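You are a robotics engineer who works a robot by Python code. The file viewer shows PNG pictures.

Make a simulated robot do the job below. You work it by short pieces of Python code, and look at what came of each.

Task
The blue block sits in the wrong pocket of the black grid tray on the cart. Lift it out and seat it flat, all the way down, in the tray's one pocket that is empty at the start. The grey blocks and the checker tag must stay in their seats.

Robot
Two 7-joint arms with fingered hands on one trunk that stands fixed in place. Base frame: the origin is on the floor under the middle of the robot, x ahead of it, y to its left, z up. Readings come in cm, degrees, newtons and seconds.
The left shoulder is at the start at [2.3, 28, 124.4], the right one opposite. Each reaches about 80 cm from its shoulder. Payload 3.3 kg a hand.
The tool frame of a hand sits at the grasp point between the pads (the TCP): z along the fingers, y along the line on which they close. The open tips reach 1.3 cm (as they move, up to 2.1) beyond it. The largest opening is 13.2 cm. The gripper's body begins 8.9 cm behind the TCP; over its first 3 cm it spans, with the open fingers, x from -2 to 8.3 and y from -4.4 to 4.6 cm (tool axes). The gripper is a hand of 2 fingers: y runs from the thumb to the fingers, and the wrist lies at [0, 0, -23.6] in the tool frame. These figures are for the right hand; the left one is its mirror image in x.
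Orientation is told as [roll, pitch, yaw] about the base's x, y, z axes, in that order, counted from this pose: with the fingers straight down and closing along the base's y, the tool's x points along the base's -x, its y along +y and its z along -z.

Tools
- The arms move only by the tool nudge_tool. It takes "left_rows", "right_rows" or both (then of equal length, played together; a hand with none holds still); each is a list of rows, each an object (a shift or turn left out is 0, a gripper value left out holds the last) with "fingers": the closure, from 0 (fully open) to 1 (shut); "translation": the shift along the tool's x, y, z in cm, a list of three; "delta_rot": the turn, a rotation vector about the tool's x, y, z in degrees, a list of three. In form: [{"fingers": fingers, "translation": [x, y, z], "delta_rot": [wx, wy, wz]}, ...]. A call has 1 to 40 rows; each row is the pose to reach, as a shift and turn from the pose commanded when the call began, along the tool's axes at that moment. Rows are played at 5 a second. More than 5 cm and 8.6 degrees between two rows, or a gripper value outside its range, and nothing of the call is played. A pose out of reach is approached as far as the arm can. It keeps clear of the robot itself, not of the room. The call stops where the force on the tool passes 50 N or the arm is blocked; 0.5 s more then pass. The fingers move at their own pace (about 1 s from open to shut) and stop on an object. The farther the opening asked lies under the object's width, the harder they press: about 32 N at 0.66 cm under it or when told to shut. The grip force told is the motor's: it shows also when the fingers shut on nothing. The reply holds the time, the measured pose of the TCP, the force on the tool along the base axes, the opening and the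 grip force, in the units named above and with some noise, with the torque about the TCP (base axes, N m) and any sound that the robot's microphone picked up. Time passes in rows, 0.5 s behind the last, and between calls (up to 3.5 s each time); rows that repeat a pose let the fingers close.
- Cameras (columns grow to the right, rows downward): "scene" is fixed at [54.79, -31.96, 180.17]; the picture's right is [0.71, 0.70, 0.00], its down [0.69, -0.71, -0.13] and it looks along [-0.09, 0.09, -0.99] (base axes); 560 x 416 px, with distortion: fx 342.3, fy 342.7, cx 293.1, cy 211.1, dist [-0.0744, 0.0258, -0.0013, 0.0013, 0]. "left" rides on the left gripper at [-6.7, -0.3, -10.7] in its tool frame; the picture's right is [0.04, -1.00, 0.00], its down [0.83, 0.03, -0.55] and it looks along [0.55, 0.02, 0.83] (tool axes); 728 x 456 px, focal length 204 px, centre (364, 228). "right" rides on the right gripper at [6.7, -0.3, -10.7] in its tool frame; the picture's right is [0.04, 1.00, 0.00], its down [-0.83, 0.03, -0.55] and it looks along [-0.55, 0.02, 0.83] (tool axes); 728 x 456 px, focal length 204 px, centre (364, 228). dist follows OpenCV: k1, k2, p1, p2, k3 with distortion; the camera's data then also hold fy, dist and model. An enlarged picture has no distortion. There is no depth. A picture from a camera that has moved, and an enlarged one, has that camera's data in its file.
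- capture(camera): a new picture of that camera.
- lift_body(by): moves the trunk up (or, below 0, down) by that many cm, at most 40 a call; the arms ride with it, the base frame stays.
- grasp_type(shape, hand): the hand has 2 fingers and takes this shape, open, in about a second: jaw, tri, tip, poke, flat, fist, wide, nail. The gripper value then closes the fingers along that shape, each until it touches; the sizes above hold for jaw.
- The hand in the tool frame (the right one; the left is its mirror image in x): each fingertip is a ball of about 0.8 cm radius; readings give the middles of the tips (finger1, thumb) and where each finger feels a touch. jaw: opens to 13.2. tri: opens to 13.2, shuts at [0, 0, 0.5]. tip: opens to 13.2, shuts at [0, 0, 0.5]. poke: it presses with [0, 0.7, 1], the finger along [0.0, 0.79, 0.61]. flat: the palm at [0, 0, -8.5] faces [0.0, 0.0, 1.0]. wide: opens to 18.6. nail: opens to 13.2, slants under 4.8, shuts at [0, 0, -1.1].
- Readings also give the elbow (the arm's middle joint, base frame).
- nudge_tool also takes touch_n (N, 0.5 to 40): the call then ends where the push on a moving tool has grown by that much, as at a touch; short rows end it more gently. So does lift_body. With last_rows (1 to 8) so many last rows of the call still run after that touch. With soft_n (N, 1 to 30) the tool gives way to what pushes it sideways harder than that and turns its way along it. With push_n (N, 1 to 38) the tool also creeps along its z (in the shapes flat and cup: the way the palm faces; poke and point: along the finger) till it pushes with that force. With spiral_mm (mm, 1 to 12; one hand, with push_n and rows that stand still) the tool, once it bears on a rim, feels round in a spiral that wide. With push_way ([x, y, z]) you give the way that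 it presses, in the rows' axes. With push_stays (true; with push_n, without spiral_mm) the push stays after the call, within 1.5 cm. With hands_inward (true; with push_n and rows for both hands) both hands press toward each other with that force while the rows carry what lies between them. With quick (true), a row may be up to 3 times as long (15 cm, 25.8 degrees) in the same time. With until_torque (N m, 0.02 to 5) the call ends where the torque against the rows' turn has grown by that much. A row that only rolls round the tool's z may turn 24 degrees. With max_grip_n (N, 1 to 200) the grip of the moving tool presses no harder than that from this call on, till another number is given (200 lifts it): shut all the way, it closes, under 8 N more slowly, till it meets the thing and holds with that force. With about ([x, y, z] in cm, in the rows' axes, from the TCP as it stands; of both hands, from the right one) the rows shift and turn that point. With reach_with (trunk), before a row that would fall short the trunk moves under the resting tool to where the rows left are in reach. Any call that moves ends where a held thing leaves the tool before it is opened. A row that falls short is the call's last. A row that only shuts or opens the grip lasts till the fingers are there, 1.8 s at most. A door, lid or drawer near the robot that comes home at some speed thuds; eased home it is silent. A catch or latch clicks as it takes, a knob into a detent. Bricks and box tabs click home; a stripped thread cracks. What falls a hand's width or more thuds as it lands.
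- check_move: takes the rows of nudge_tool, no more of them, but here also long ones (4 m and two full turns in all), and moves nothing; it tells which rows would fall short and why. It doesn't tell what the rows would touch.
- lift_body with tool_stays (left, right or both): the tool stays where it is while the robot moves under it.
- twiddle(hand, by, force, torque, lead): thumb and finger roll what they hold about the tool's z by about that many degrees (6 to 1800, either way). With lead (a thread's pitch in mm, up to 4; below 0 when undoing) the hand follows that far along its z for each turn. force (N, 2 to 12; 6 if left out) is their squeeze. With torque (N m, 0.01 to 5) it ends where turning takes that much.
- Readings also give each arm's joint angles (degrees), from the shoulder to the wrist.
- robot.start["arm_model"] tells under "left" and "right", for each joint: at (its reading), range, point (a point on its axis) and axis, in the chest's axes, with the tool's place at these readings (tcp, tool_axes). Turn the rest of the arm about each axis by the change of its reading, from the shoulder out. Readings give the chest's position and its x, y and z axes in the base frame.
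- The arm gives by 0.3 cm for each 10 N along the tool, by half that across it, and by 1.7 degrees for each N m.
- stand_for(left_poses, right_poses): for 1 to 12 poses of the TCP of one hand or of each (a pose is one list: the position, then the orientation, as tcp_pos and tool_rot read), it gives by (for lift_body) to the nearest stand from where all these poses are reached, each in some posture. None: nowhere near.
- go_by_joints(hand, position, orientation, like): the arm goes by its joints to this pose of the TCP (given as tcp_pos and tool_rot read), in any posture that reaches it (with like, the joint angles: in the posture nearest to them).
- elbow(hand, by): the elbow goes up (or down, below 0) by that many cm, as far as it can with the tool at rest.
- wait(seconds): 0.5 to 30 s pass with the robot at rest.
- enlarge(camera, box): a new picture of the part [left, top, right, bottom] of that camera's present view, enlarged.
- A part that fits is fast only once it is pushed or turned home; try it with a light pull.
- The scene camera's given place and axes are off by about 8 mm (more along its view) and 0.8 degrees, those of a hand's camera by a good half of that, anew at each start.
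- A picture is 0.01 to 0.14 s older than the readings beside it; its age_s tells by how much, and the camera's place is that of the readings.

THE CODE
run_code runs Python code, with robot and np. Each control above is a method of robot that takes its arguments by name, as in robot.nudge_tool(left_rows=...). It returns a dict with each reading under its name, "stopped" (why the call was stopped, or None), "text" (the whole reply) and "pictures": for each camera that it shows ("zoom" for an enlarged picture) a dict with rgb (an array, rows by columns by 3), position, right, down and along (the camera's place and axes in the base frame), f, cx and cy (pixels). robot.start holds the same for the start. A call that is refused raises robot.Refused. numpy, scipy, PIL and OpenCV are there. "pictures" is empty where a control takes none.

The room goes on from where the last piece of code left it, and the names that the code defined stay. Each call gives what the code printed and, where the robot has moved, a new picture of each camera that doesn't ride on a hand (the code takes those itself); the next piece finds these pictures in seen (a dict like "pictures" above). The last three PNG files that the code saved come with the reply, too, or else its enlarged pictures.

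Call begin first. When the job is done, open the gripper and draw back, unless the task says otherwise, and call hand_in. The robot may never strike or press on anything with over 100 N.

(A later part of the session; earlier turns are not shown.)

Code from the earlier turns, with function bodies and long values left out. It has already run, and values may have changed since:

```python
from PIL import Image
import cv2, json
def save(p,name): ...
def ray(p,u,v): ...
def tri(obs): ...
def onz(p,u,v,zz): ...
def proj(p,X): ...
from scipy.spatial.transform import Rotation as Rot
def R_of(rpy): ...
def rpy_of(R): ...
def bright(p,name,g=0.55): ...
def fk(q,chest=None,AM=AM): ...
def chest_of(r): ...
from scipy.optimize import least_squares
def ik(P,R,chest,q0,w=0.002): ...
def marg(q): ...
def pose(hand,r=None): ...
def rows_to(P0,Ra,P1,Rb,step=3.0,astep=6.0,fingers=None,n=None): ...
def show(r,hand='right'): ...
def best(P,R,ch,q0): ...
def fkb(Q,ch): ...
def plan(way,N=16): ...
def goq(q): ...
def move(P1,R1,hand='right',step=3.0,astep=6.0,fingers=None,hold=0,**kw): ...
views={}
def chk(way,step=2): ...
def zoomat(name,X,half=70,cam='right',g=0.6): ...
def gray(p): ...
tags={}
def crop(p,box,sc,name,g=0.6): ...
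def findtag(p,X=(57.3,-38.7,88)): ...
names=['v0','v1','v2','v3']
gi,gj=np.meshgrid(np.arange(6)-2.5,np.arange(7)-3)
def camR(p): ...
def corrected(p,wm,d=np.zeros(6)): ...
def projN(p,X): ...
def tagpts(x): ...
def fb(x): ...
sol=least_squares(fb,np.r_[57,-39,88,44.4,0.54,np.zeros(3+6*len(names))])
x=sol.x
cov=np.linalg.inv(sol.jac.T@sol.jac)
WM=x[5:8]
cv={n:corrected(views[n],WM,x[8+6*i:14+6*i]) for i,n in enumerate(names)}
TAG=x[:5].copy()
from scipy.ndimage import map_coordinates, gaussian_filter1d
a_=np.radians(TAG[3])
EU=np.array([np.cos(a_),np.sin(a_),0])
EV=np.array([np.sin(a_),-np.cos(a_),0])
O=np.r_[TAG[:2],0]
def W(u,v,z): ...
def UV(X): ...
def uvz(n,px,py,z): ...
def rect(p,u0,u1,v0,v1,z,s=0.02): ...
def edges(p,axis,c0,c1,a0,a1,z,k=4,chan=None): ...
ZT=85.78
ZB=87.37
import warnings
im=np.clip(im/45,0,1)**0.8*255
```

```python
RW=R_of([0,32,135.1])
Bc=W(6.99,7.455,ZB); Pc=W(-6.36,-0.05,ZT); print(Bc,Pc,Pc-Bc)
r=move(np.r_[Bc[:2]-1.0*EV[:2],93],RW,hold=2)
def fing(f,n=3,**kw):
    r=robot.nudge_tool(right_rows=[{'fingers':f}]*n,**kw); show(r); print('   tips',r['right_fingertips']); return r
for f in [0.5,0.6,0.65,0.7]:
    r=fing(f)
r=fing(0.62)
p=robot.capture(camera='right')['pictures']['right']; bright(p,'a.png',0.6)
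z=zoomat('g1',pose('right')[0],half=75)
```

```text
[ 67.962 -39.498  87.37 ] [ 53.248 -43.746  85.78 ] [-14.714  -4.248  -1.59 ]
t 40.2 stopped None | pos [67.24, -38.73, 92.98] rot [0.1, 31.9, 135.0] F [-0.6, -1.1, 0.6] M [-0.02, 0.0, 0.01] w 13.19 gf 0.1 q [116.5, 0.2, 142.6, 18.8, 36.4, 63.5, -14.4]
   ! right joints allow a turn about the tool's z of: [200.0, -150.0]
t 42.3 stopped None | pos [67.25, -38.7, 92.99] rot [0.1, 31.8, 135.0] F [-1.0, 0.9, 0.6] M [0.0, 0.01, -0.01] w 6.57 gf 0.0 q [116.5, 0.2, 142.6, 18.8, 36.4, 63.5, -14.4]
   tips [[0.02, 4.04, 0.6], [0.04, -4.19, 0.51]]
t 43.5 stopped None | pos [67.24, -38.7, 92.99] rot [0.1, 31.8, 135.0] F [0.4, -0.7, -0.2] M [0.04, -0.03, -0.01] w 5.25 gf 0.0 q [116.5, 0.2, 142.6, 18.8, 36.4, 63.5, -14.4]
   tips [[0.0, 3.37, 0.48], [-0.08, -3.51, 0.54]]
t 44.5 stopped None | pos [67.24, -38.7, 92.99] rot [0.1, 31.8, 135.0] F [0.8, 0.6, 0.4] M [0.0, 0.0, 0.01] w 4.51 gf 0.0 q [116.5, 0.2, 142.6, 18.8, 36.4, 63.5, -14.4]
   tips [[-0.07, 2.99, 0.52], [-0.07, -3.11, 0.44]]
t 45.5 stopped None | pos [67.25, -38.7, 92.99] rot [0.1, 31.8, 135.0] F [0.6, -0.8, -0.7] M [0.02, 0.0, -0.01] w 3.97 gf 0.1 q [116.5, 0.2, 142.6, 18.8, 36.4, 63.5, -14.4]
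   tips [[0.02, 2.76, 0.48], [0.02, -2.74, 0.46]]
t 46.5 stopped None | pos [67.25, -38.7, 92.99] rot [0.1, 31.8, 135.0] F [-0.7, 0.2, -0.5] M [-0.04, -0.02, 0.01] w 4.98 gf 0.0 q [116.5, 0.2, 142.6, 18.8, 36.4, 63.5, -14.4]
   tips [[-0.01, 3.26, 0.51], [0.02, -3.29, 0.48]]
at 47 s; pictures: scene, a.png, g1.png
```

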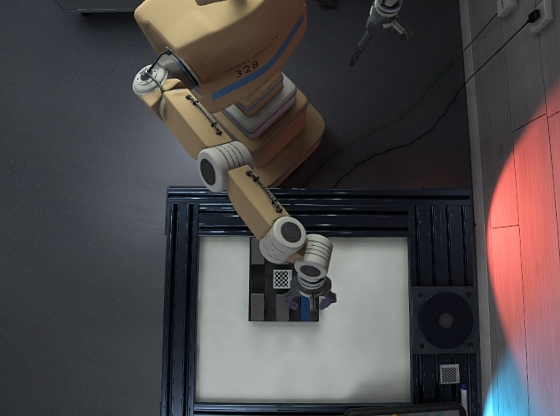

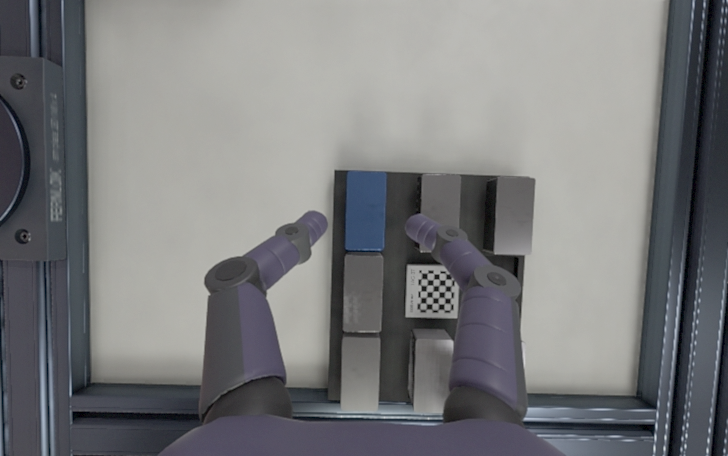

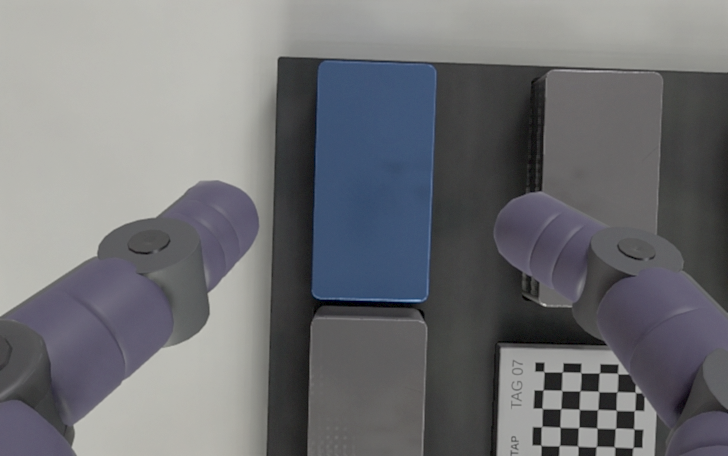

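```python
g1=corrected(views['g1'],WM); Pn,Rn=pose('right'); print(g1['f'],g1['cx'],g1['cy'])
tips=np.array([[0,3.27,0.5],[0,-3.31,0.5]])
for t in tips:
    X=Pn+Rn@t; d=(X-g1['position'])@g1['along']; print(projN(g1,X),d,0.8*g1['f']/d)
a=np.asarray(g1['rgb']).astype(float)/255; a=(255*a**0.6).astype(np.uint8)
a=cv2.resize(a,None,fx=3,fy=3,interpolation=cv2.INTER_CUBIC)
for t in tips:
    X=Pn+Rn@t; d=(X-g1['position'])@g1['along']; c=(projN(g1,X)+.5)*3-.5
    cv2.circle(a,tuple(int(round(v)) for v in c),int(round(3*0.8*g1['f']/d)),(255,0,0),1)
Image.fromarray(np.hstack([a[480:870,480:870],a[480:870,1410:1800]])).save('a.png')
for (a0,a1) in [(4.5,6.5),(8.3,10.3)]:
    print('blue u',a0,a1,edges(g1,'u',4.8,5.6,a0,a1,ZB,2,[-1,0,1]),edges(g1,'u',8.3,9.1,a0,a1,ZB,2,[-1,0,1]))
print('blue v',edges(g1,'v',3.5,4.3,5.8,8.2,ZB,3),edges(g1,'v',10.5,11.2,5.8,8.2,ZB,3))
```

```text
621.8 368.6 234.1
[524.4   218.335] 13.150643079403618 37.826287048964524
[212.518 206.455] 13.065844345845187 38.07178371585156
blue u 4.5 6.5 [(5.18, 5.56), (5.28, -1.12)] [(8.64, -3.95)]
blue u 8.3 10.3 [(5.16, 5.14), (5.27, -0.48)] [(8.52, 0.18), (8.64, -4.46)]
blue v [(3.54, -5.11), (4.06, 12.07), (4.13, -7.12)] [(11.0, 2.4), (11.06, -6.81), (11.13, 11.79)]
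at 47 s; pictures: a.png
```

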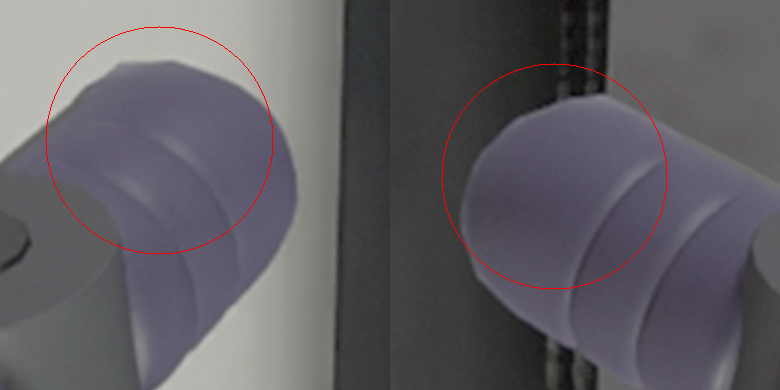

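```python
OFF=-0.16*EU-0.25*EV
def tcp_for(tipmid): return np.array(tipmid)-RW@np.array([0,0,0.5])-OFF
Bc=W(6.95,7.5,ZB)
r=move(tcp_for(np.r_[Bc[:2],88.8]),RW,step=1.0,fingers=0.64,hold=3)
z=zoomat('g2',pose('right')[0],half=75); g2=corrected(z,WM)
def blue(g,z=ZB,du=0,dv=0):
    for (a0,a1) in [(4.4,5.8),(9.2,10.5)]:
        print('blue u',a0,a1,edges(g,'u',4.8+du,5.6+du,a0+dv,a1+dv,z,2,[-1,0,1]),edges(g,'u',8.3+du,9.1+du,a0+dv,a1+dv,z,2,[-1,0,1]))
    print('blue v',edges(g,'v',3.5+dv,4.4+dv,5.8+du,8.2+du,z,3),edges(g,'v',10.5+dv,11.4+dv,5.8+du,8.2+du,z,3))
blue(g2); Pn,Rn=pose('right'); print('tipmid',UV(Pn+Rn@[0,0,.5]+OFF))
```

```text
t 48.0 stopped None | pos [67.95, -39.52, 89.35] rot [0.1, 31.9, 135.0] F [0.7, 0.1, -0.1] M [0.01, -0.04, -0.01] w 4.79 gf 0.1 q [112.1, 0.8, 141.4, 18.0, 34.2, 59.8, -14.9]
   ! right joints allow a turn about the tool's z of: [200.0, -160.0]
blue u 4.4 5.8 [(5.27, 6.29), (5.35, -1.55)] [(8.69, -4.45)]
blue u 9.2 10.5 [(5.24, 5.25), (5.33, -0.23)] [(8.59, 0.33), (8.68, -5.15)]
blue v [(3.59, -5.2), (4.12, 13.51), (4.17, -9.58)] [(11.0, 3.16), (11.05, -8.12), (11.14, 13.26)]
tipmid [ 6.803  7.476 88.926]
at 48 s; pictures: scene, g2.png
```

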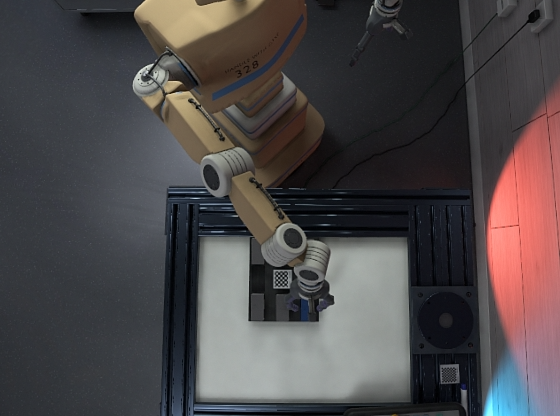

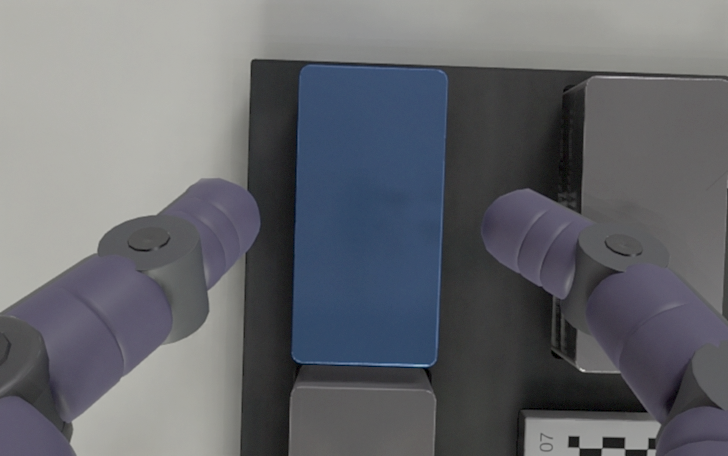

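```python
def shift(d,step=0.3,hold=0,**kw):
    Pn,Rn=pose('right'); return move(Pn+np.array(d,float),Rn,step=step,hold=hold,**kw)
def tipmid():
    Pn,Rn=pose('right'); return UV(Pn+Rn@[0,0,.5]+OFF)
r=shift(0.05*EU+0.1*EV+[0,0,-1.6],step=0.4,touch_n=3); print(tipmid())
r=shift([0,0,-1.1],step=0.1,touch_n=2.5); print(tipmid()); print(r['text'])
z=zoomat('g3',pose('right')[0],half=75); g3=corrected(z,WM); blue(g3)
```

```text
t 49.4 stopped None | pos [68.15, -39.55, 87.61] rot [0.1, 31.8, 135.0] F [-0.2, -0.4, -0.2] M [-0.01, 0.0, -0.02] w 4.79 gf 0.1 q [110.5, 0.4, 139.8, 18.5, 34.9, 57.5, -13.3]
   ! right joints allow a turn about the tool's z of: [200.0, -160.0]
[ 6.922  7.639 87.185]
t 51.1 stopped stopped in row 6 (right hand): the force on the tool changed by as much as was asked; the commanded pose now lies on the row's line, as far along as the tool got | pos [68.02, -39.51, 87.47] rot [0.2, 31.9, 135.1] F [0.1, 1.4, 2.1] M [-0.04, 0.05, 0.01] w 4.7 gf 0.2 q [110.5, 0.1, 138.5, 19.2, 36.2, 56.5, -12.1]
   ! right joints allow a turn about the tool's z of: [200.0, -160.0]
   ! stopped in row 6 (right hand): the force on the tool changed by as much as was asked; the commanded pose now lies on the row's line, as far along as the tool got
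[ 6.859  7.519 87.046]
time_s: 51.1
left_tcp_pos: [30.33, 22.58, 94.62]
left_tool_rot: [0.0, 0.0, 0.0]
left_ft_force: [0.4, 0.0, 0.4]
left_moment: [-0.01, 0.0, 0.02]
left_grip_width: 13.17
left_grip_force: 0.1
left_shape: jaw
left_fingertips: [[0.0, 7.39, 0.49], [-0.04, -7.43, 0.43]]
left_joint angles: [147.6, 33.7, -100.0, 122.5, -83.3, 46.4, -92.3]
left_elbow: [20.57, 41.91, 122.91]
right_tcp_pos: [68.02, -39.51, 87.47]
right_tool_rot: [0.2, 31.9, 135.1]
right_ft_force: [0.1, 1.4, 2.1]
right_moment: [-0.04, 0.05, 0.01]
right_grip_width: 4.7
right_grip_force: 0.2
right_shape: jaw
right_fingertips: [[-0.01, 3.13, 0.57], [-0.01, -3.25, 0.39]]
right_touch: [[-0.5, 3.08, 1.32], -]
right_joint angles: [110.5, 0.1, 138.5, 19.2, 36.2, 56.5, -12.1]
right_elbow: [32.72, -29.9, 108.21]
right joints allow a turn about the tool's z of: [200.0, -160.0]
trunk travel left (down, up): [-31.2, 44.9]
chest position: [2.5, -0.02, 103.06]
chest axes: [[0.9946, 0.0, -0.1037], [0.0, 1.0, -0.0003], [0.1037, 0.0003, 0.9946]]
stopped in row 6 (right hand): the force on the tool changed by as much as was asked; the commanded pose now lies on the row's line, as far along as the tool got
blue u 4.4 5.8 [(5.29, 7.4), (5.37, -1.72)] [(8.74, -4.72)]
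blue u 9.2 10.5 [(5.26, 6.61), (5.34, -0.58)] [(8.64, 0.47), (8.72, -5.95)]
blue v [(3.53, -1.31), (3.88, 13.28), (3.93, -11.5)] [(10.8, 3.27), (10.84, -6.29), (10.89, 12.67)]
at 51 s; pictures: scene, g3.png
```

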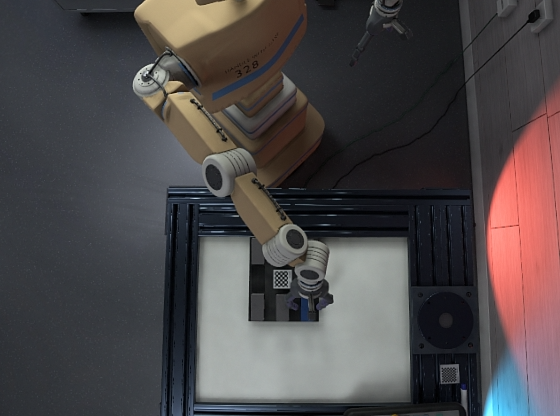

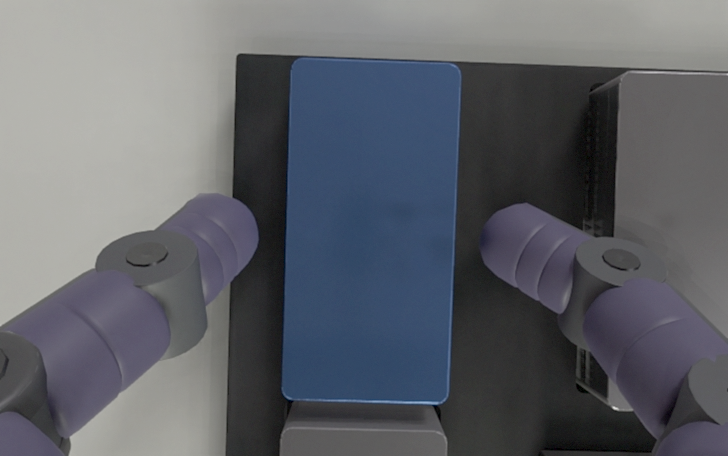

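```python
r=robot.nudge_tool(right_rows=[{'translation':(RW.T@np.array([0,0,0.22])+RW.T@(0.08*EV)).tolist()}]*3); show(r); print(r.get('right_touch'))
r=fing(1.0,n=3,max_grip_n=5); print(r.get('right_touch'))
r=fing(1.0,n=4,max_grip_n=18); print(r.get('right_touch'))
r=robot.wait(seconds=1); show(r)
z=zoomat('g4',pose('right')[0],half=75); g4=corrected(z,WM); blue(g4)
GRIP=pose('right')
```

```text
t 51.8 stopped None | pos [68.07, -39.65, 87.69] rot [0.1, 31.8, 135.0] F [0.6, 0.6, -0.8] M [0.02, 0.02, 0.01] w 4.8 gf 0.0 q [110.6, 0.3, 139.0, 19.0, 35.8, 56.9, -12.6]
None
t 53.4 stopped None | pos [68.08, -39.64, 87.69] rot [0.1, 31.8, 135.0] F [-0.4, 0.3, 0.5] M [-0.04, -0.01, 0.03] w 3.04 gf 5.3 q [110.6, 0.3, 139.0, 19.0, 35.8, 56.8, -12.6]
   tips [[0.0, 2.28, 0.48], [0.05, -2.45, 0.36]]
[[0.05, 1.76, 0.51], [-0.04, -1.74, 0.36]]
t 54.3 stopped None | pos [68.09, -39.65, 87.68] rot [0.1, 31.8, 135.0] F [0.0, -0.1, 0.3] M [-0.01, 0.04, -0.03] w 2.91 gf 18.1 q [110.6, 0.3, 139.0, 19.0, 35.8, 56.8, -12.6]
   tips [[0.11, 2.21, 0.5], [-0.02, -2.3, 0.38]]
[[0.05, 1.62, 0.51], [0.05, -1.67, 0.37]]
t 55.3 stopped None | pos [68.09, -39.65, 87.68] rot [0.1, 31.8, 135.0] F [0.0, 1.0, 0.0] M [0.01, 0.02, 0.04] w 2.91 gf 18.1 q [110.6, 0.3, 139.0, 19.0, 35.8, 56.8, -12.6]
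blue u 4.4 5.8 [(5.25, 7.3), (5.32, -1.74)] [(8.72, -4.66)]
blue u 9.2 10.5 [(5.23, 6.33), (5.31, -0.61)] [(8.64, 0.4), (8.72, -5.9)]
blue v [(3.56, -2.67), (3.97, 13.17), (4.02, -10.69)] [(10.95, 3.48), (11.0, -8.87), (11.07, 13.89)]
at 55 s; pictures: scene, g4.png
```

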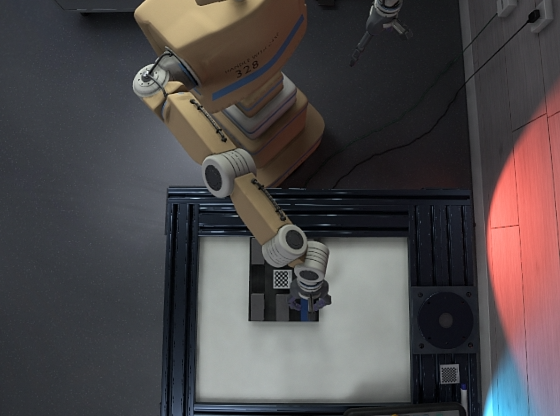

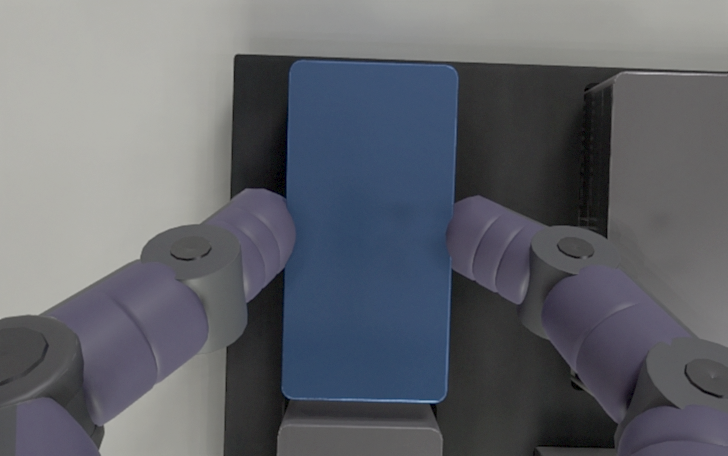

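```python
def rel(d,step=0.3,hold=0,rot=None,**kw):
    Rn=pose('right')[1]; d=np.array(d,float); n=max(1,int(np.ceil(np.linalg.norm(d)/step)))
    w=np.zeros(3) if rot is None else Rn.T@np.array(rot,float)
    rows=[{'translation':(Rn.T@d*i/n).tolist(),'delta_rot':(w*i/n).tolist()} for i in range(1,n+1)]; rows+=[rows[-1]]*hold
    r=robot.nudge_tool(right_rows=rows,**kw); show(r); print('   touch',r.get('right_touch'))
    for l in r['text'].split('\n'):
        if not any(l.startswith(k) for k in ['time_s','left_','right_','trunk travel','chest ','right joints allow']): print('   !',l)
    return r
r=rel([0,0,1.2],step=0.15,hold=3,touch_n=8)
if not r['stopped']: r=rel([0,0,2.8],step=0.4,hold=3,touch_n=8)
r=robot.wait(seconds=1); show(r)
z=zoomat('g5',pose('right')[0],half=75); g5=corrected(z,WM)
```

```text
t 57.7 stopped None | pos [68.19, -39.68, 88.85] rot [0.1, 31.8, 135.0] F [0.6, 0.5, -0.6] M [0.01, 0.0, -0.02] w 2.91 gf 17.8 q [111.5, 0.9, 141.7, 17.9, 33.2, 59.7, -15.6]
   touch [[0.04, 1.71, 0.55], [-0.04, -1.64, 0.43]]
t 59.9 stopped None | pos [68.11, -39.66, 91.71] rot [0.1, 31.8, 135.0] F [0.3, -0.1, -1.9] M [-0.01, 0.01, 0.01] w 2.91 gf 18.1 q [113.3, 1.7, 147.2, 15.6, 26.7, 65.4, -23.0]
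   touch [[0.06, 1.69, 0.58], [0.08, -1.74, 0.32]]
t 60.9 stopped None | pos [68.12, -39.65, 91.71] rot [0.1, 31.8, 135.0] F [0.1, 0.3, -1.3] M [0.0, -0.01, 0.03] w 2.91 gf 18.4 q [113.3, 1.7, 147.2, 15.6, 26.7, 65.4, -23.0]
at 61 s; pictures: scene, g5.png
```

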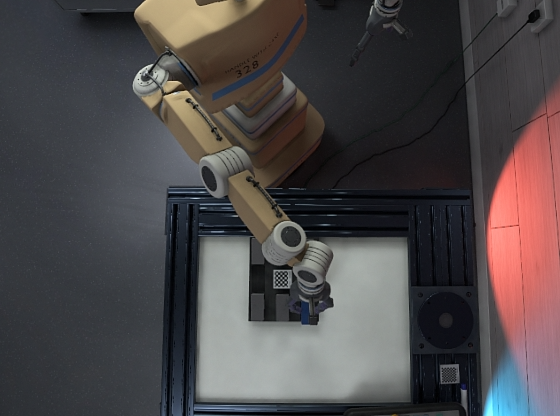

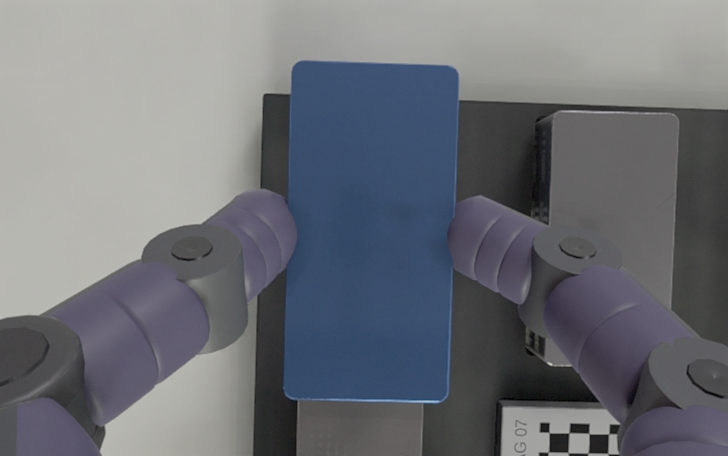

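```python
D=-13.34*EU-7.535*EV
r=rel(D,step=0.8,hold=4,touch_n=8)
print(pose('right')[0]-GRIP[0]-D)
z=zoomat('h1',pose('right')[0],half=110); h1=corrected(z,WM)
```

```text
t 65.3 stopped None | pos [60.24, -41.92, 91.49] rot [-0.3, 31.9, 135.4] F [0.5, 0.4, -1.5] M [-0.07, -0.01, -0.01] w 2.91 gf 18.3 q [115.7, -18.9, 92.0, 59.3, 70.8, 14.6, -2.0]
   touch [[0.01, 1.82, 0.5], [0.0, -1.63, 0.46]]
   ! right hand out of reach, approached as far as the arm can: row 12 (row 12: the arm would meet the robot's body; short by 1.1 cm and 0.0 degrees)
[6.878 1.95  3.81 ]
at 65 s; pictures: scene, h1.png
```

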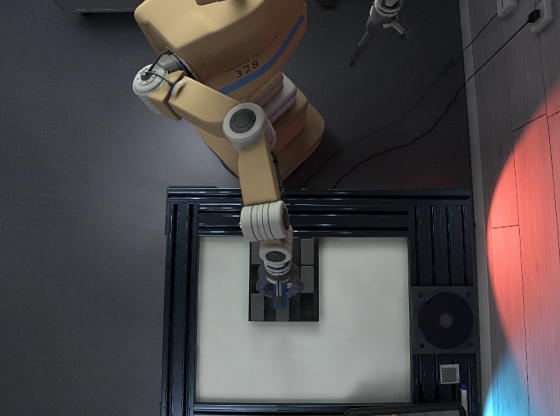

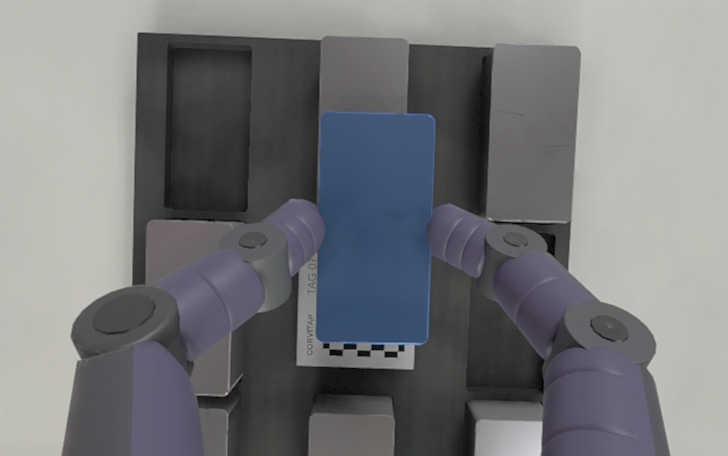

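```python
r=rel([0,0,1.5],step=0.5,hold=1)
r=robot.elbow(hand='right',by=6); show(r); print(r['right_elbow'])
RG=GRIP[1]; TG=GRIP[0]+D
print(TG,chk([(TG+[0,0,5],RG),(TG+[0,0,-0.5],RG)],step=0.8))
```

```text
t 66.3 stopped None | pos [60.29, -41.81, 93.2] rot [-0.3, 31.9, 135.4] F [0.8, -0.3, -1.7] M [0.01, -0.02, 0.01] w 2.91 gf 18.5 q [117.6, -17.9, 92.4, 56.7, 72.3, 16.5, -0.9]
   touch [[0.02, 1.74, 0.5], [-0.03, -1.71, 0.42]]
t 67.0 stopped None | pos [60.22, -41.85, 93.07] rot [-0.4, 31.9, 135.4] F [-0.1, -0.5, -1.4] M [-0.01, -0.01, -0.01] w 2.91 gf 17.9 q [121.2, -18.4, 101.6, 60.8, 65.1, 21.9, -6.7]
[30.13, -21.43, 114.71]
[ 53.362 -43.87   87.68 ] (16, "right hand would fall short: row 3, 4, 5, 6, 7, 8, 9, 10, 11, 12, 13, 14, 15, 16 (row 3: the arm would meet the robot's body; short by 0.8 cm and 0.0 degrees; another pos")
at 67 s; pictures: scene
```

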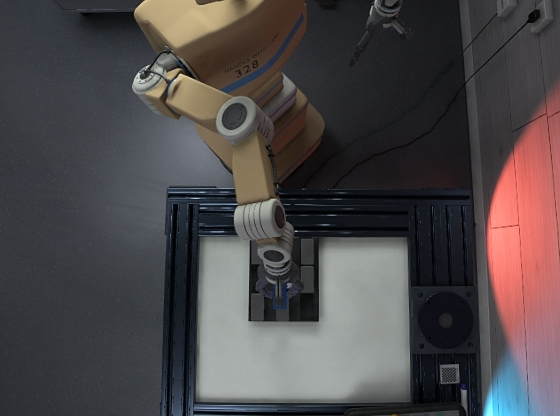

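```python
r=move([61.5,-41.5,98],RG,step=0.8,hold=1)
r=robot.elbow(hand='right',by=6); show(r); print(r['right_elbow'])
for st in [0.8,2]:
    print(chk([(TG+[0,0,8],RG),(TG+[0,0,-0.5],RG)],step=st))
```

```text
t 69.4 stopped None | pos [61.65, -41.5, 98.22] rot [0.0, 31.6, 134.4] F [-0.3, 0.6, -1.6] M [0.02, 0.01, -0.01] w 2.91 gf 18.0 q [126.9, -8.1, 111.9, 39.5, 67.8, 38.9, 2.2]
   ! right joints allow a turn about the tool's z of: [210.0, -190.0]
t 70.8 stopped None | pos [61.42, -41.36, 97.99] rot [0.2, 32.0, 134.6] F [-0.5, 0.5, -1.4] M [0.02, 0.03, -0.01] w 2.91 gf 18.2 q [138.0, -9.9, 142.6, 60.2, 24.9, 48.8, -33.8]
[27.16, -24.76, 120.78]
(22, 'every row is in reach')
(10, 'every row is in reach')
at 71 s; pictures: scene
```

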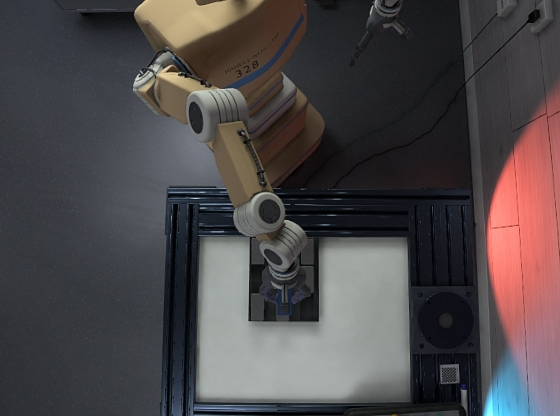

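```python
r=move(TG+[0,0,8],RG,step=1.5,hold=1)
print(chk([(TG+[0,0,-0.5],RG)],step=0.5))
r=move(TG+[0,0,3.5],RG,step=1.0,hold=3)
print(pose('right')[0]-TG)
z=zoomat('h2',pose('right')[0],half=100); h2=corrected(z,WM)
```

```text
t 73.3 stopped None | pos [53.48, -43.81, 95.88] rot [0.0, 31.6, 134.9] F [0.3, 0.0, -0.2] M [-0.02, 0.01, 0.01] w 2.91 gf 17.7 q [145.9, -18.7, 133.1, 90.5, 32.2, 30.4, -40.4]
   ! right joints allow a turn about the tool's z of: [220.0, -10.0]
(18, 'every row is in reach')
t 74.9 stopped None | pos [53.35, -43.93, 91.13] rot [0.1, 32.0, 135.2] F [0.4, 0.8, -1.9] M [0.01, -0.04, -0.01] w 2.91 gf 17.9 q [142.5, -18.9, 136.5, 95.5, 26.8, 22.6, -42.0]
   ! right joints allow a turn about the tool's z of: [220.0, 0.0]
[-0.012 -0.06   3.45 ]
at 75 s; pictures: scene, h2.png
```

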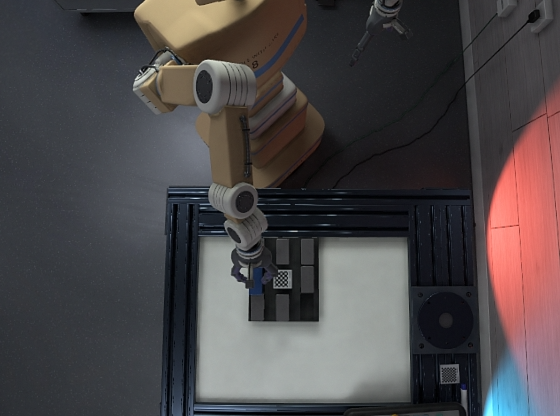

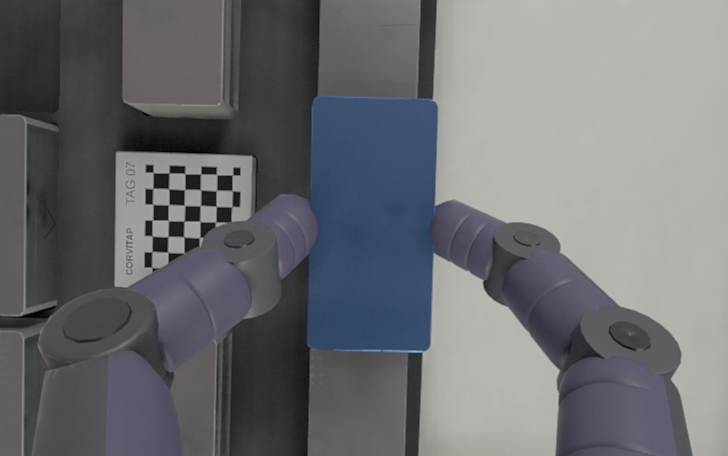

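```python
TP=tagpts(TAG)
def register(g,idx):
    px=projN(g,TP[idx]).astype(np.float32); gr=gray(g)
    sq=0.584*g['f']/(g['position'][2]-TAG[2]); w=max(3,int(sq*0.4))
    c=cv2.cornerSubPix(gr,px.reshape(-1,1,2).copy(),(w,w),(-1,-1),(3,50,0.001)).reshape(-1,2)
    X=np.array([onz(g,*q,TAG[2]) for q in c]); d=TP[idx]-X; m=np.median(d,0)
    print('reg shift',m@EU,m@EV,'spread',np.abs(d-m).max(0))
    q=dict(g); q['position']=g['position']+m; return q
def report(g,dz):
    print('tray edge u',[edges(g,'u',-9.2,-8.5,a0,a1,ZT,1) for a0,a1 in [(-8,-5.5),(5.5,8)]])
    blue(g,ZB+dz,-13.35,-7.5)
print('ref tray edge',[edges(cv['v1'],'u',-9.2,-8.5,a0,a1,ZT,1) for a0,a1 in [(-8,-5.5),(5.5,8)]],[edges(cv['v1z'],'u',-9.2,-8.5,a0,a1,ZT,1) for a0,a1 in [(-3,-1),(1,3)]])
idx=[0,1,2,3,4,5,6,7,8,9,10,12,13,14,15]
h2r=register(h2,idx); report(h2r,pose('right')[0][2]-GRIP[0][2])
```

```text
ref tray edge [[(-8.75, -8.08)], [(-8.84, -7.8)]] [[(-8.81, -16.75)], [(-8.83, -16.62)]]
reg shift -0.06407608061388544 -0.0526473259733031 spread [0.008 0.006 0.   ]
tray edge u [[(-8.79, -11.02)], [(-8.88, -11.36)]]
blue u 4.4 5.8 [(-8.3, 5.3)] [(-4.86, -3.71)]
blue u 9.2 10.5 [(-8.28, 4.95)] [(-4.94, 0.14), (-4.83, -4.47)]
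blue v [(-3.83, -0.46), (-3.38, 5.57), (-3.32, -5.77)] [(3.59, 3.08), (3.64, -2.74)]
at 75 s; pictures: none, as the robot has not moved
```

```python
r=rel(0.2*EU-0.18*EV+[0,0,-0.5],step=0.3,rot=[0,0,-0.6],hold=2)
r=rel([0,0,-1.7],step=0.25,hold=2,touch_n=2.5)
dz=pose('right')[0][2]-GRIP[0][2]; print(dz)
z=zoomat('h3',pose('right')[0],half=100); h3=corrected(z,WM)
h3r=register(h3,[0,1,2,3,4,5,6,7,8,9,12,13,14]); report(h3r,dz)
```

```text
t 76.1 stopped None | pos [53.43, -43.77, 90.46] rot [0.1, 31.9, 134.7] F [0.4, 0.0, -2.4] M [0.0, 0.03, 0.02] w 2.91 gf 18.0 q [142.6, -18.8, 138.6, 96.0, 24.5, 22.3, -41.9]
   touch [[0.01, 1.65, 0.5], [0.06, -1.77, 0.34]]
t 78.1 stopped None | pos [53.29, -43.63, 89.0] rot [0.1, 31.9, 134.7] F [0.0, -0.5, -2.5] M [-0.01, -0.02, 0.03] w 2.91 gf 17.8 q [140.8, -19.0, 138.8, 96.9, 24.0, 19.9, -41.4]
   touch [[0.02, 1.66, 0.52], [0.04, -1.75, 0.41]]
1.3199999999999932
reg shift -0.03708778805168977 -0.04417583775032989 spread [0.008 0.013 0.   ]
tray edge u [[(-8.71, -12.55)], [(-8.78, -13.17)]]
blue u 4.4 5.8 [(-8.01, 5.56), (-7.92, -1.11)] [(-4.59, -3.79)]
blue u 9.2 10.5 [(-8.23, 0.59), (-8.02, 4.84)] [(-4.7, 0.25), (-4.59, -4.54)]
blue v [(-3.64, -5.23), (-3.55, 13.43), (-3.48, -8.77)] [(3.31, 3.04), (3.37, -6.26), (3.6, 6.01)]
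at 78 s; pictures: scene, h3.png
```

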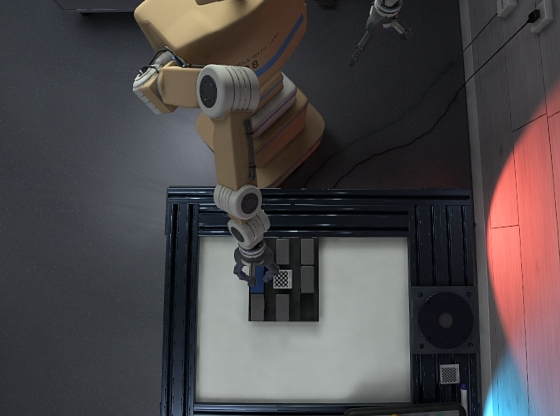

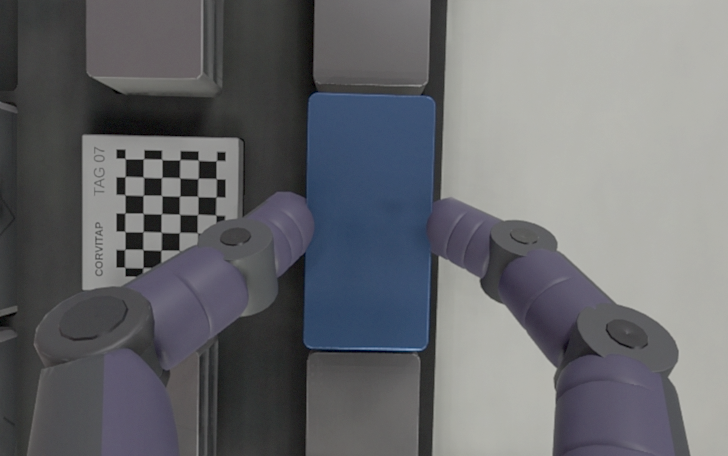

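```python
r=robot.wait(seconds=1); show(r)
r=rel(0.05*EV+[0,0,-1.6],step=0.08,touch_n=3.5)
r=robot.wait(seconds=1); show(r)
dz=pose('right')[0][2]-GRIP[0][2]; print(dz)
z=zoomat('h4',pose('right')[0],half=100); h4=corrected(z,WM)
h4r=register(h4,[0,1,2,3,4,5,6,7,8,9,12,13,14]); report(h4r,dz)
```

```text
t 79.1 stopped None | pos [53.28, -43.63, 89.0] rot [0.1, 31.9, 134.7] F [0.2, 0.3, -1.1] M [0.04, 0.0, -0.01] w 2.91 gf 17.1 q [140.8, -19.0, 138.8, 96.9, 24.1, 19.9, -41.4]
t 83.7 stopped stopped in row 21 (right hand): the force on the tool changed by as much as was asked; the commanded pose now lies on the row's line, as far along as the tool got | pos [53.41, -43.79, 87.61] rot [0.2, 31.9, 134.8] F [0.9, -0.1, 1.1] M [-0.05, 0.02, -0.04] w 2.92 gf 17.9 q [140.2, -17.9, 141.3, 97.4, 21.0, 18.4, -42.2]
   touch [[-0.04, 1.77, 0.43], [-0.02, -1.68, 0.35]]
   ! stopped in row 21 (right hand): the force on the tool changed by as much as was asked; the commanded pose now lies on the row's line, as far along as the tool got
t 84.7 stopped None | pos [53.41, -43.79, 87.61] rot [0.1, 32.0, 134.7] F [0.5, -1.0, 1.1] M [-0.05, 0.0, 0.01] w 2.92 gf 18.3 q [140.2, -17.9, 141.3, 97.4, 21.0, 18.5, -42.2]
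-0.07000000000000739
reg shift -0.08143578977809642 0.007781588586382236 spread [0.007 0.014 0.   ]
tray edge u [[(-8.82, -14.42)], [(-8.9, -14.86)]]
blue u 4.4 5.8 [(-8.08, 6.12), (-7.98, -1.17)] [(-4.95, 0.11), (-4.6, -4.16)]
blue u 9.2 10.5 [(-8.53, 0.31), (-8.11, 5.24)] [(-4.72, 0.24), (-4.61, -5.17)]
blue v [(-3.98, -4.04), (-3.55, 11.76), (-3.49, -9.05)] [(3.43, 3.14), (3.49, -9.51), (3.85, 1.15)]
at 85 s; pictures: scene, h4.png
```

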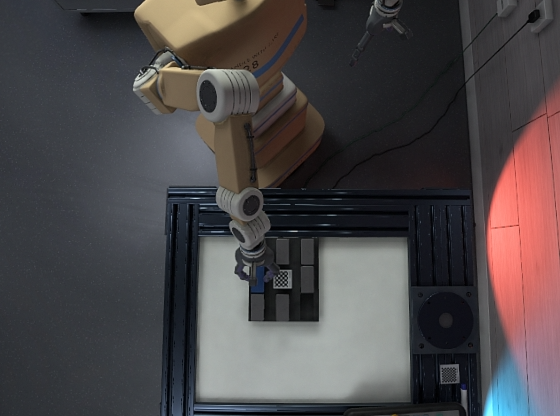

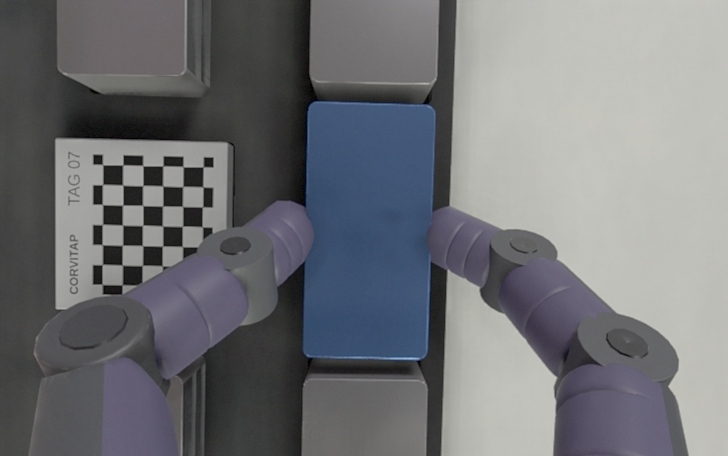

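```python
r=robot.nudge_tool(right_rows=[{'fingers':f} for f in [0.76,0.73,0.70,0.67,0.66,0.66]]); show(r); print(r.get('right_touch'),r['right_fingertips'])
if r['right_grip_width']>4.1 and r.get('right_touch') is None:
    r=rel([0,0,2.5],step=0.4,touch_n=5)
    if not r['stopped']: r=rel([0,0,5],step=1.0,hold=2)
    z=zoomat('k1',W(-6.36,0,ZB),half=90)
```

```text
t 86.7 stopped None | pos [53.4, -43.78, 87.58] rot [0.1, 32.0, 134.7] F [0.1, 0.1, 0.2] M [0.0, 0.04, 0.03] w 4.37 gf 0.1 q [140.2, -17.9, 141.3, 97.4, 21.0, 18.4, -42.2]
None [[-0.04, 3.07, 0.58], [0.01, -3.06, 0.55]]
t 88.6 stopped None | pos [53.43, -43.71, 90.04] rot [0.1, 32.0, 134.7] F [0.9, -0.6, 1.0] M [0.0, 0.02, -0.01] w 4.4 gf 0.0 q [142.8, -18.0, 140.2, 96.0, 22.6, 22.2, -42.5]
   touch None
t 90.1 stopped None | pos [53.56, -43.68, 95.0] rot [0.1, 32.0, 134.7] F [0.2, 0.2, -0.2] M [0.01, 0.0, 0.01] w 4.4 gf 0.0 q [147.3, -17.7, 138.3, 91.9, 25.7, 30.0, -42.6]
   touch None
at 90 s; pictures: scene, k1.png
```

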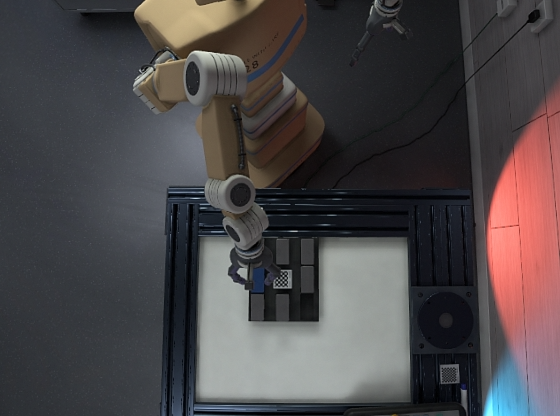

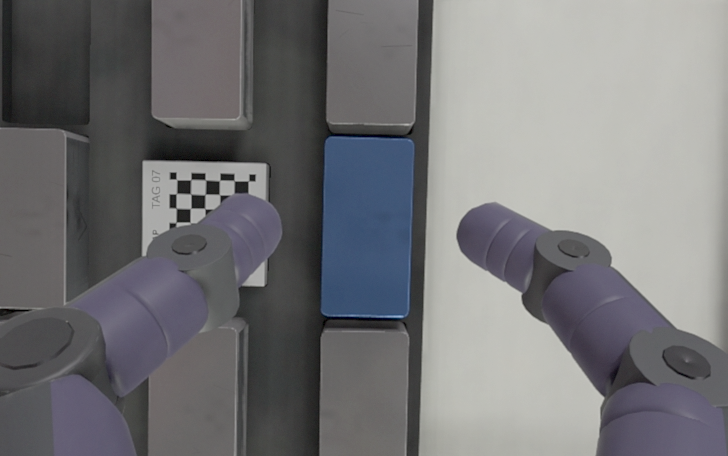

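```python
r=move([55,-43,97],RG,step=1.5,fingers=0.0,hold=3)
r=move(np.r_[W(4,1.5,0)[:2],96],RG,step=1.5,hold=3)
z=zoomat('k2',W(-3,0,ZB),half=125); k2=corrected(z,WM)
z=zoomat('k3',W(-6.36,0,ZB),half=60)
r=move(np.r_[W(-0.5,2,0)[:2],97],RG,step=1.5,hold=3)
z=zoomat('k4',W(-0,0,ZB),half=125); k4=corrected(z,WM)
```

```text
t 91.4 stopped None | pos [54.75, -43.2, 96.93] rot [0.1, 32.0, 134.7] F [0.0, 0.8, 0.9] M [0.0, 0.02, -0.02] w 13.13 gf 0.0 q [147.4, -16.5, 138.6, 85.8, 26.4, 35.3, -40.8]
   ! right joints allow a turn about the tool's z of: [210.0, -30.0]
t 93.5 stopped None | pos [61.74, -37.36, 96.04] rot [0.3, 31.8, 135.1] F [0.7, -0.4, 0.2] M [0.03, 0.01, 0.03] w 13.13 gf 0.0 q [133.4, -16.6, 132.2, 58.6, 41.0, 44.6, -17.7]
   ! right joints allow a turn about the tool's z of: [200.0, -200.0]
t 95.0 stopped None | pos [58.78, -40.98, 96.99] rot [0.2, 31.8, 135.1] F [0.0, 0.4, 0.3] M [0.01, -0.01, 0.01] w 13.13 gf 0.1 q [136.9, -17.6, 126.5, 69.5, 44.1, 37.9, -23.6]
   ! right joints allow a turn about the tool's z of: [210.0, -10.0]
at 95 s; pictures: scene, k2.png, k3.png, k4.png
```

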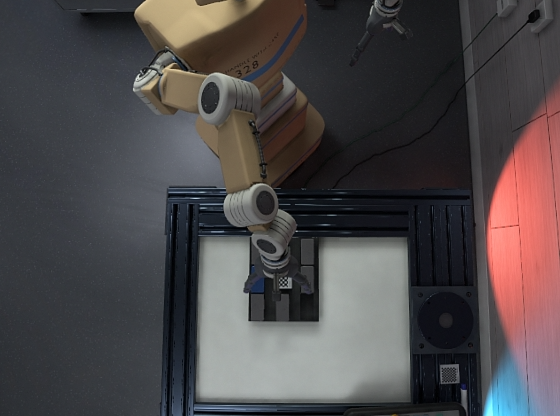

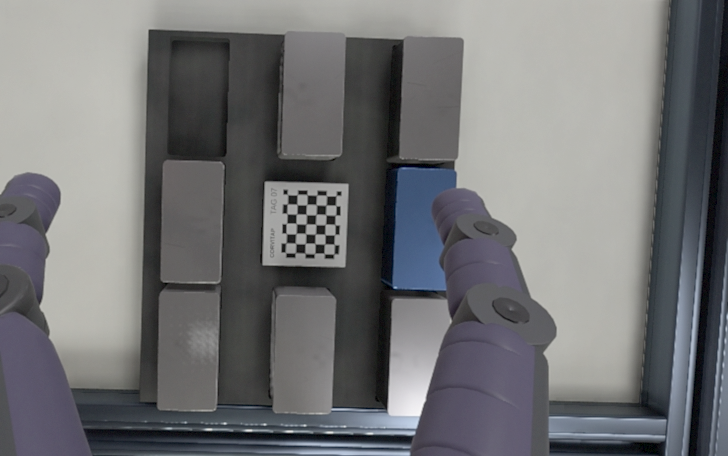

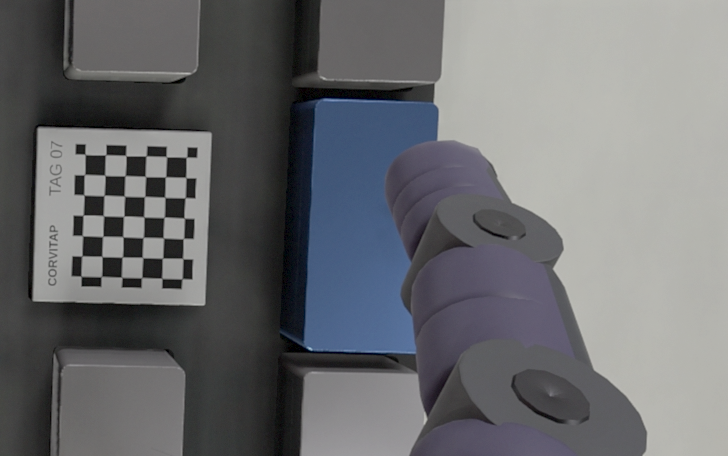

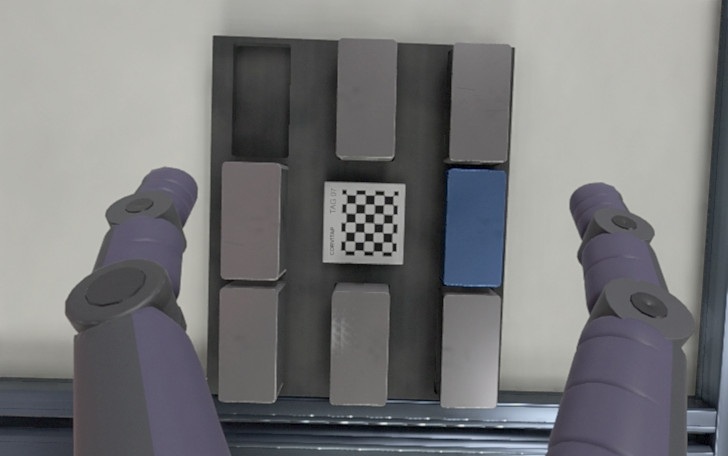

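```python
r=robot.lift_body(by=20); show(r)
r=robot.wait(seconds=2); show(r)
z=zoomat('k5',W(0,0,ZB),half=65)
```

```text
t 98.1 stopped None | pos [58.91, -41.13, 116.93] rot [-0.1, 31.6, 135.0] F [-0.1, -0.4, -0.3] M [0.0, 0.02, 0.02] w 13.13 gf 0.1 q [122.3, -14.3, 108.8, 52.2, 65.4, 32.5, -4.1]
t 100.1 stopped None | pos [58.84, -41.11, 117.03] rot [0.0, 31.5, 134.9] F [0.9, -0.1, -0.2] M [0.02, 0.0, -0.02] w 13.13 gf 0.0 q [122.4, -14.3, 108.9, 52.2, 65.4, 32.6, -4.1]
at 100 s; pictures: scene, k5.png
```

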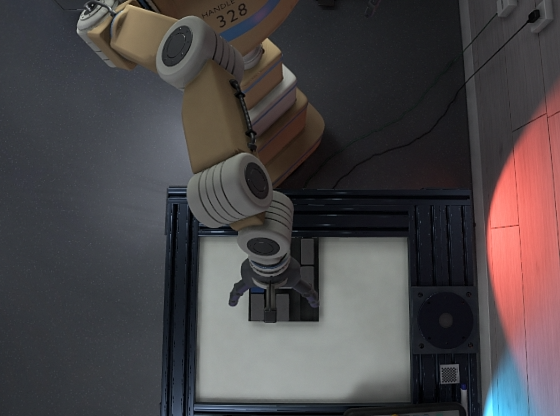

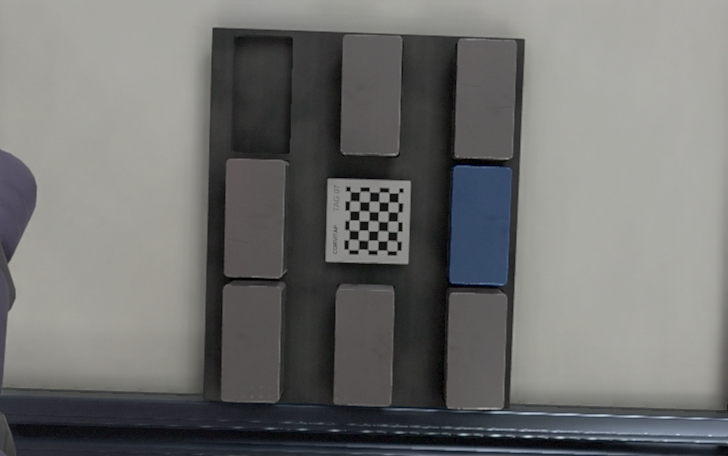

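Request:
hand_in()

```text
Handed in.
```

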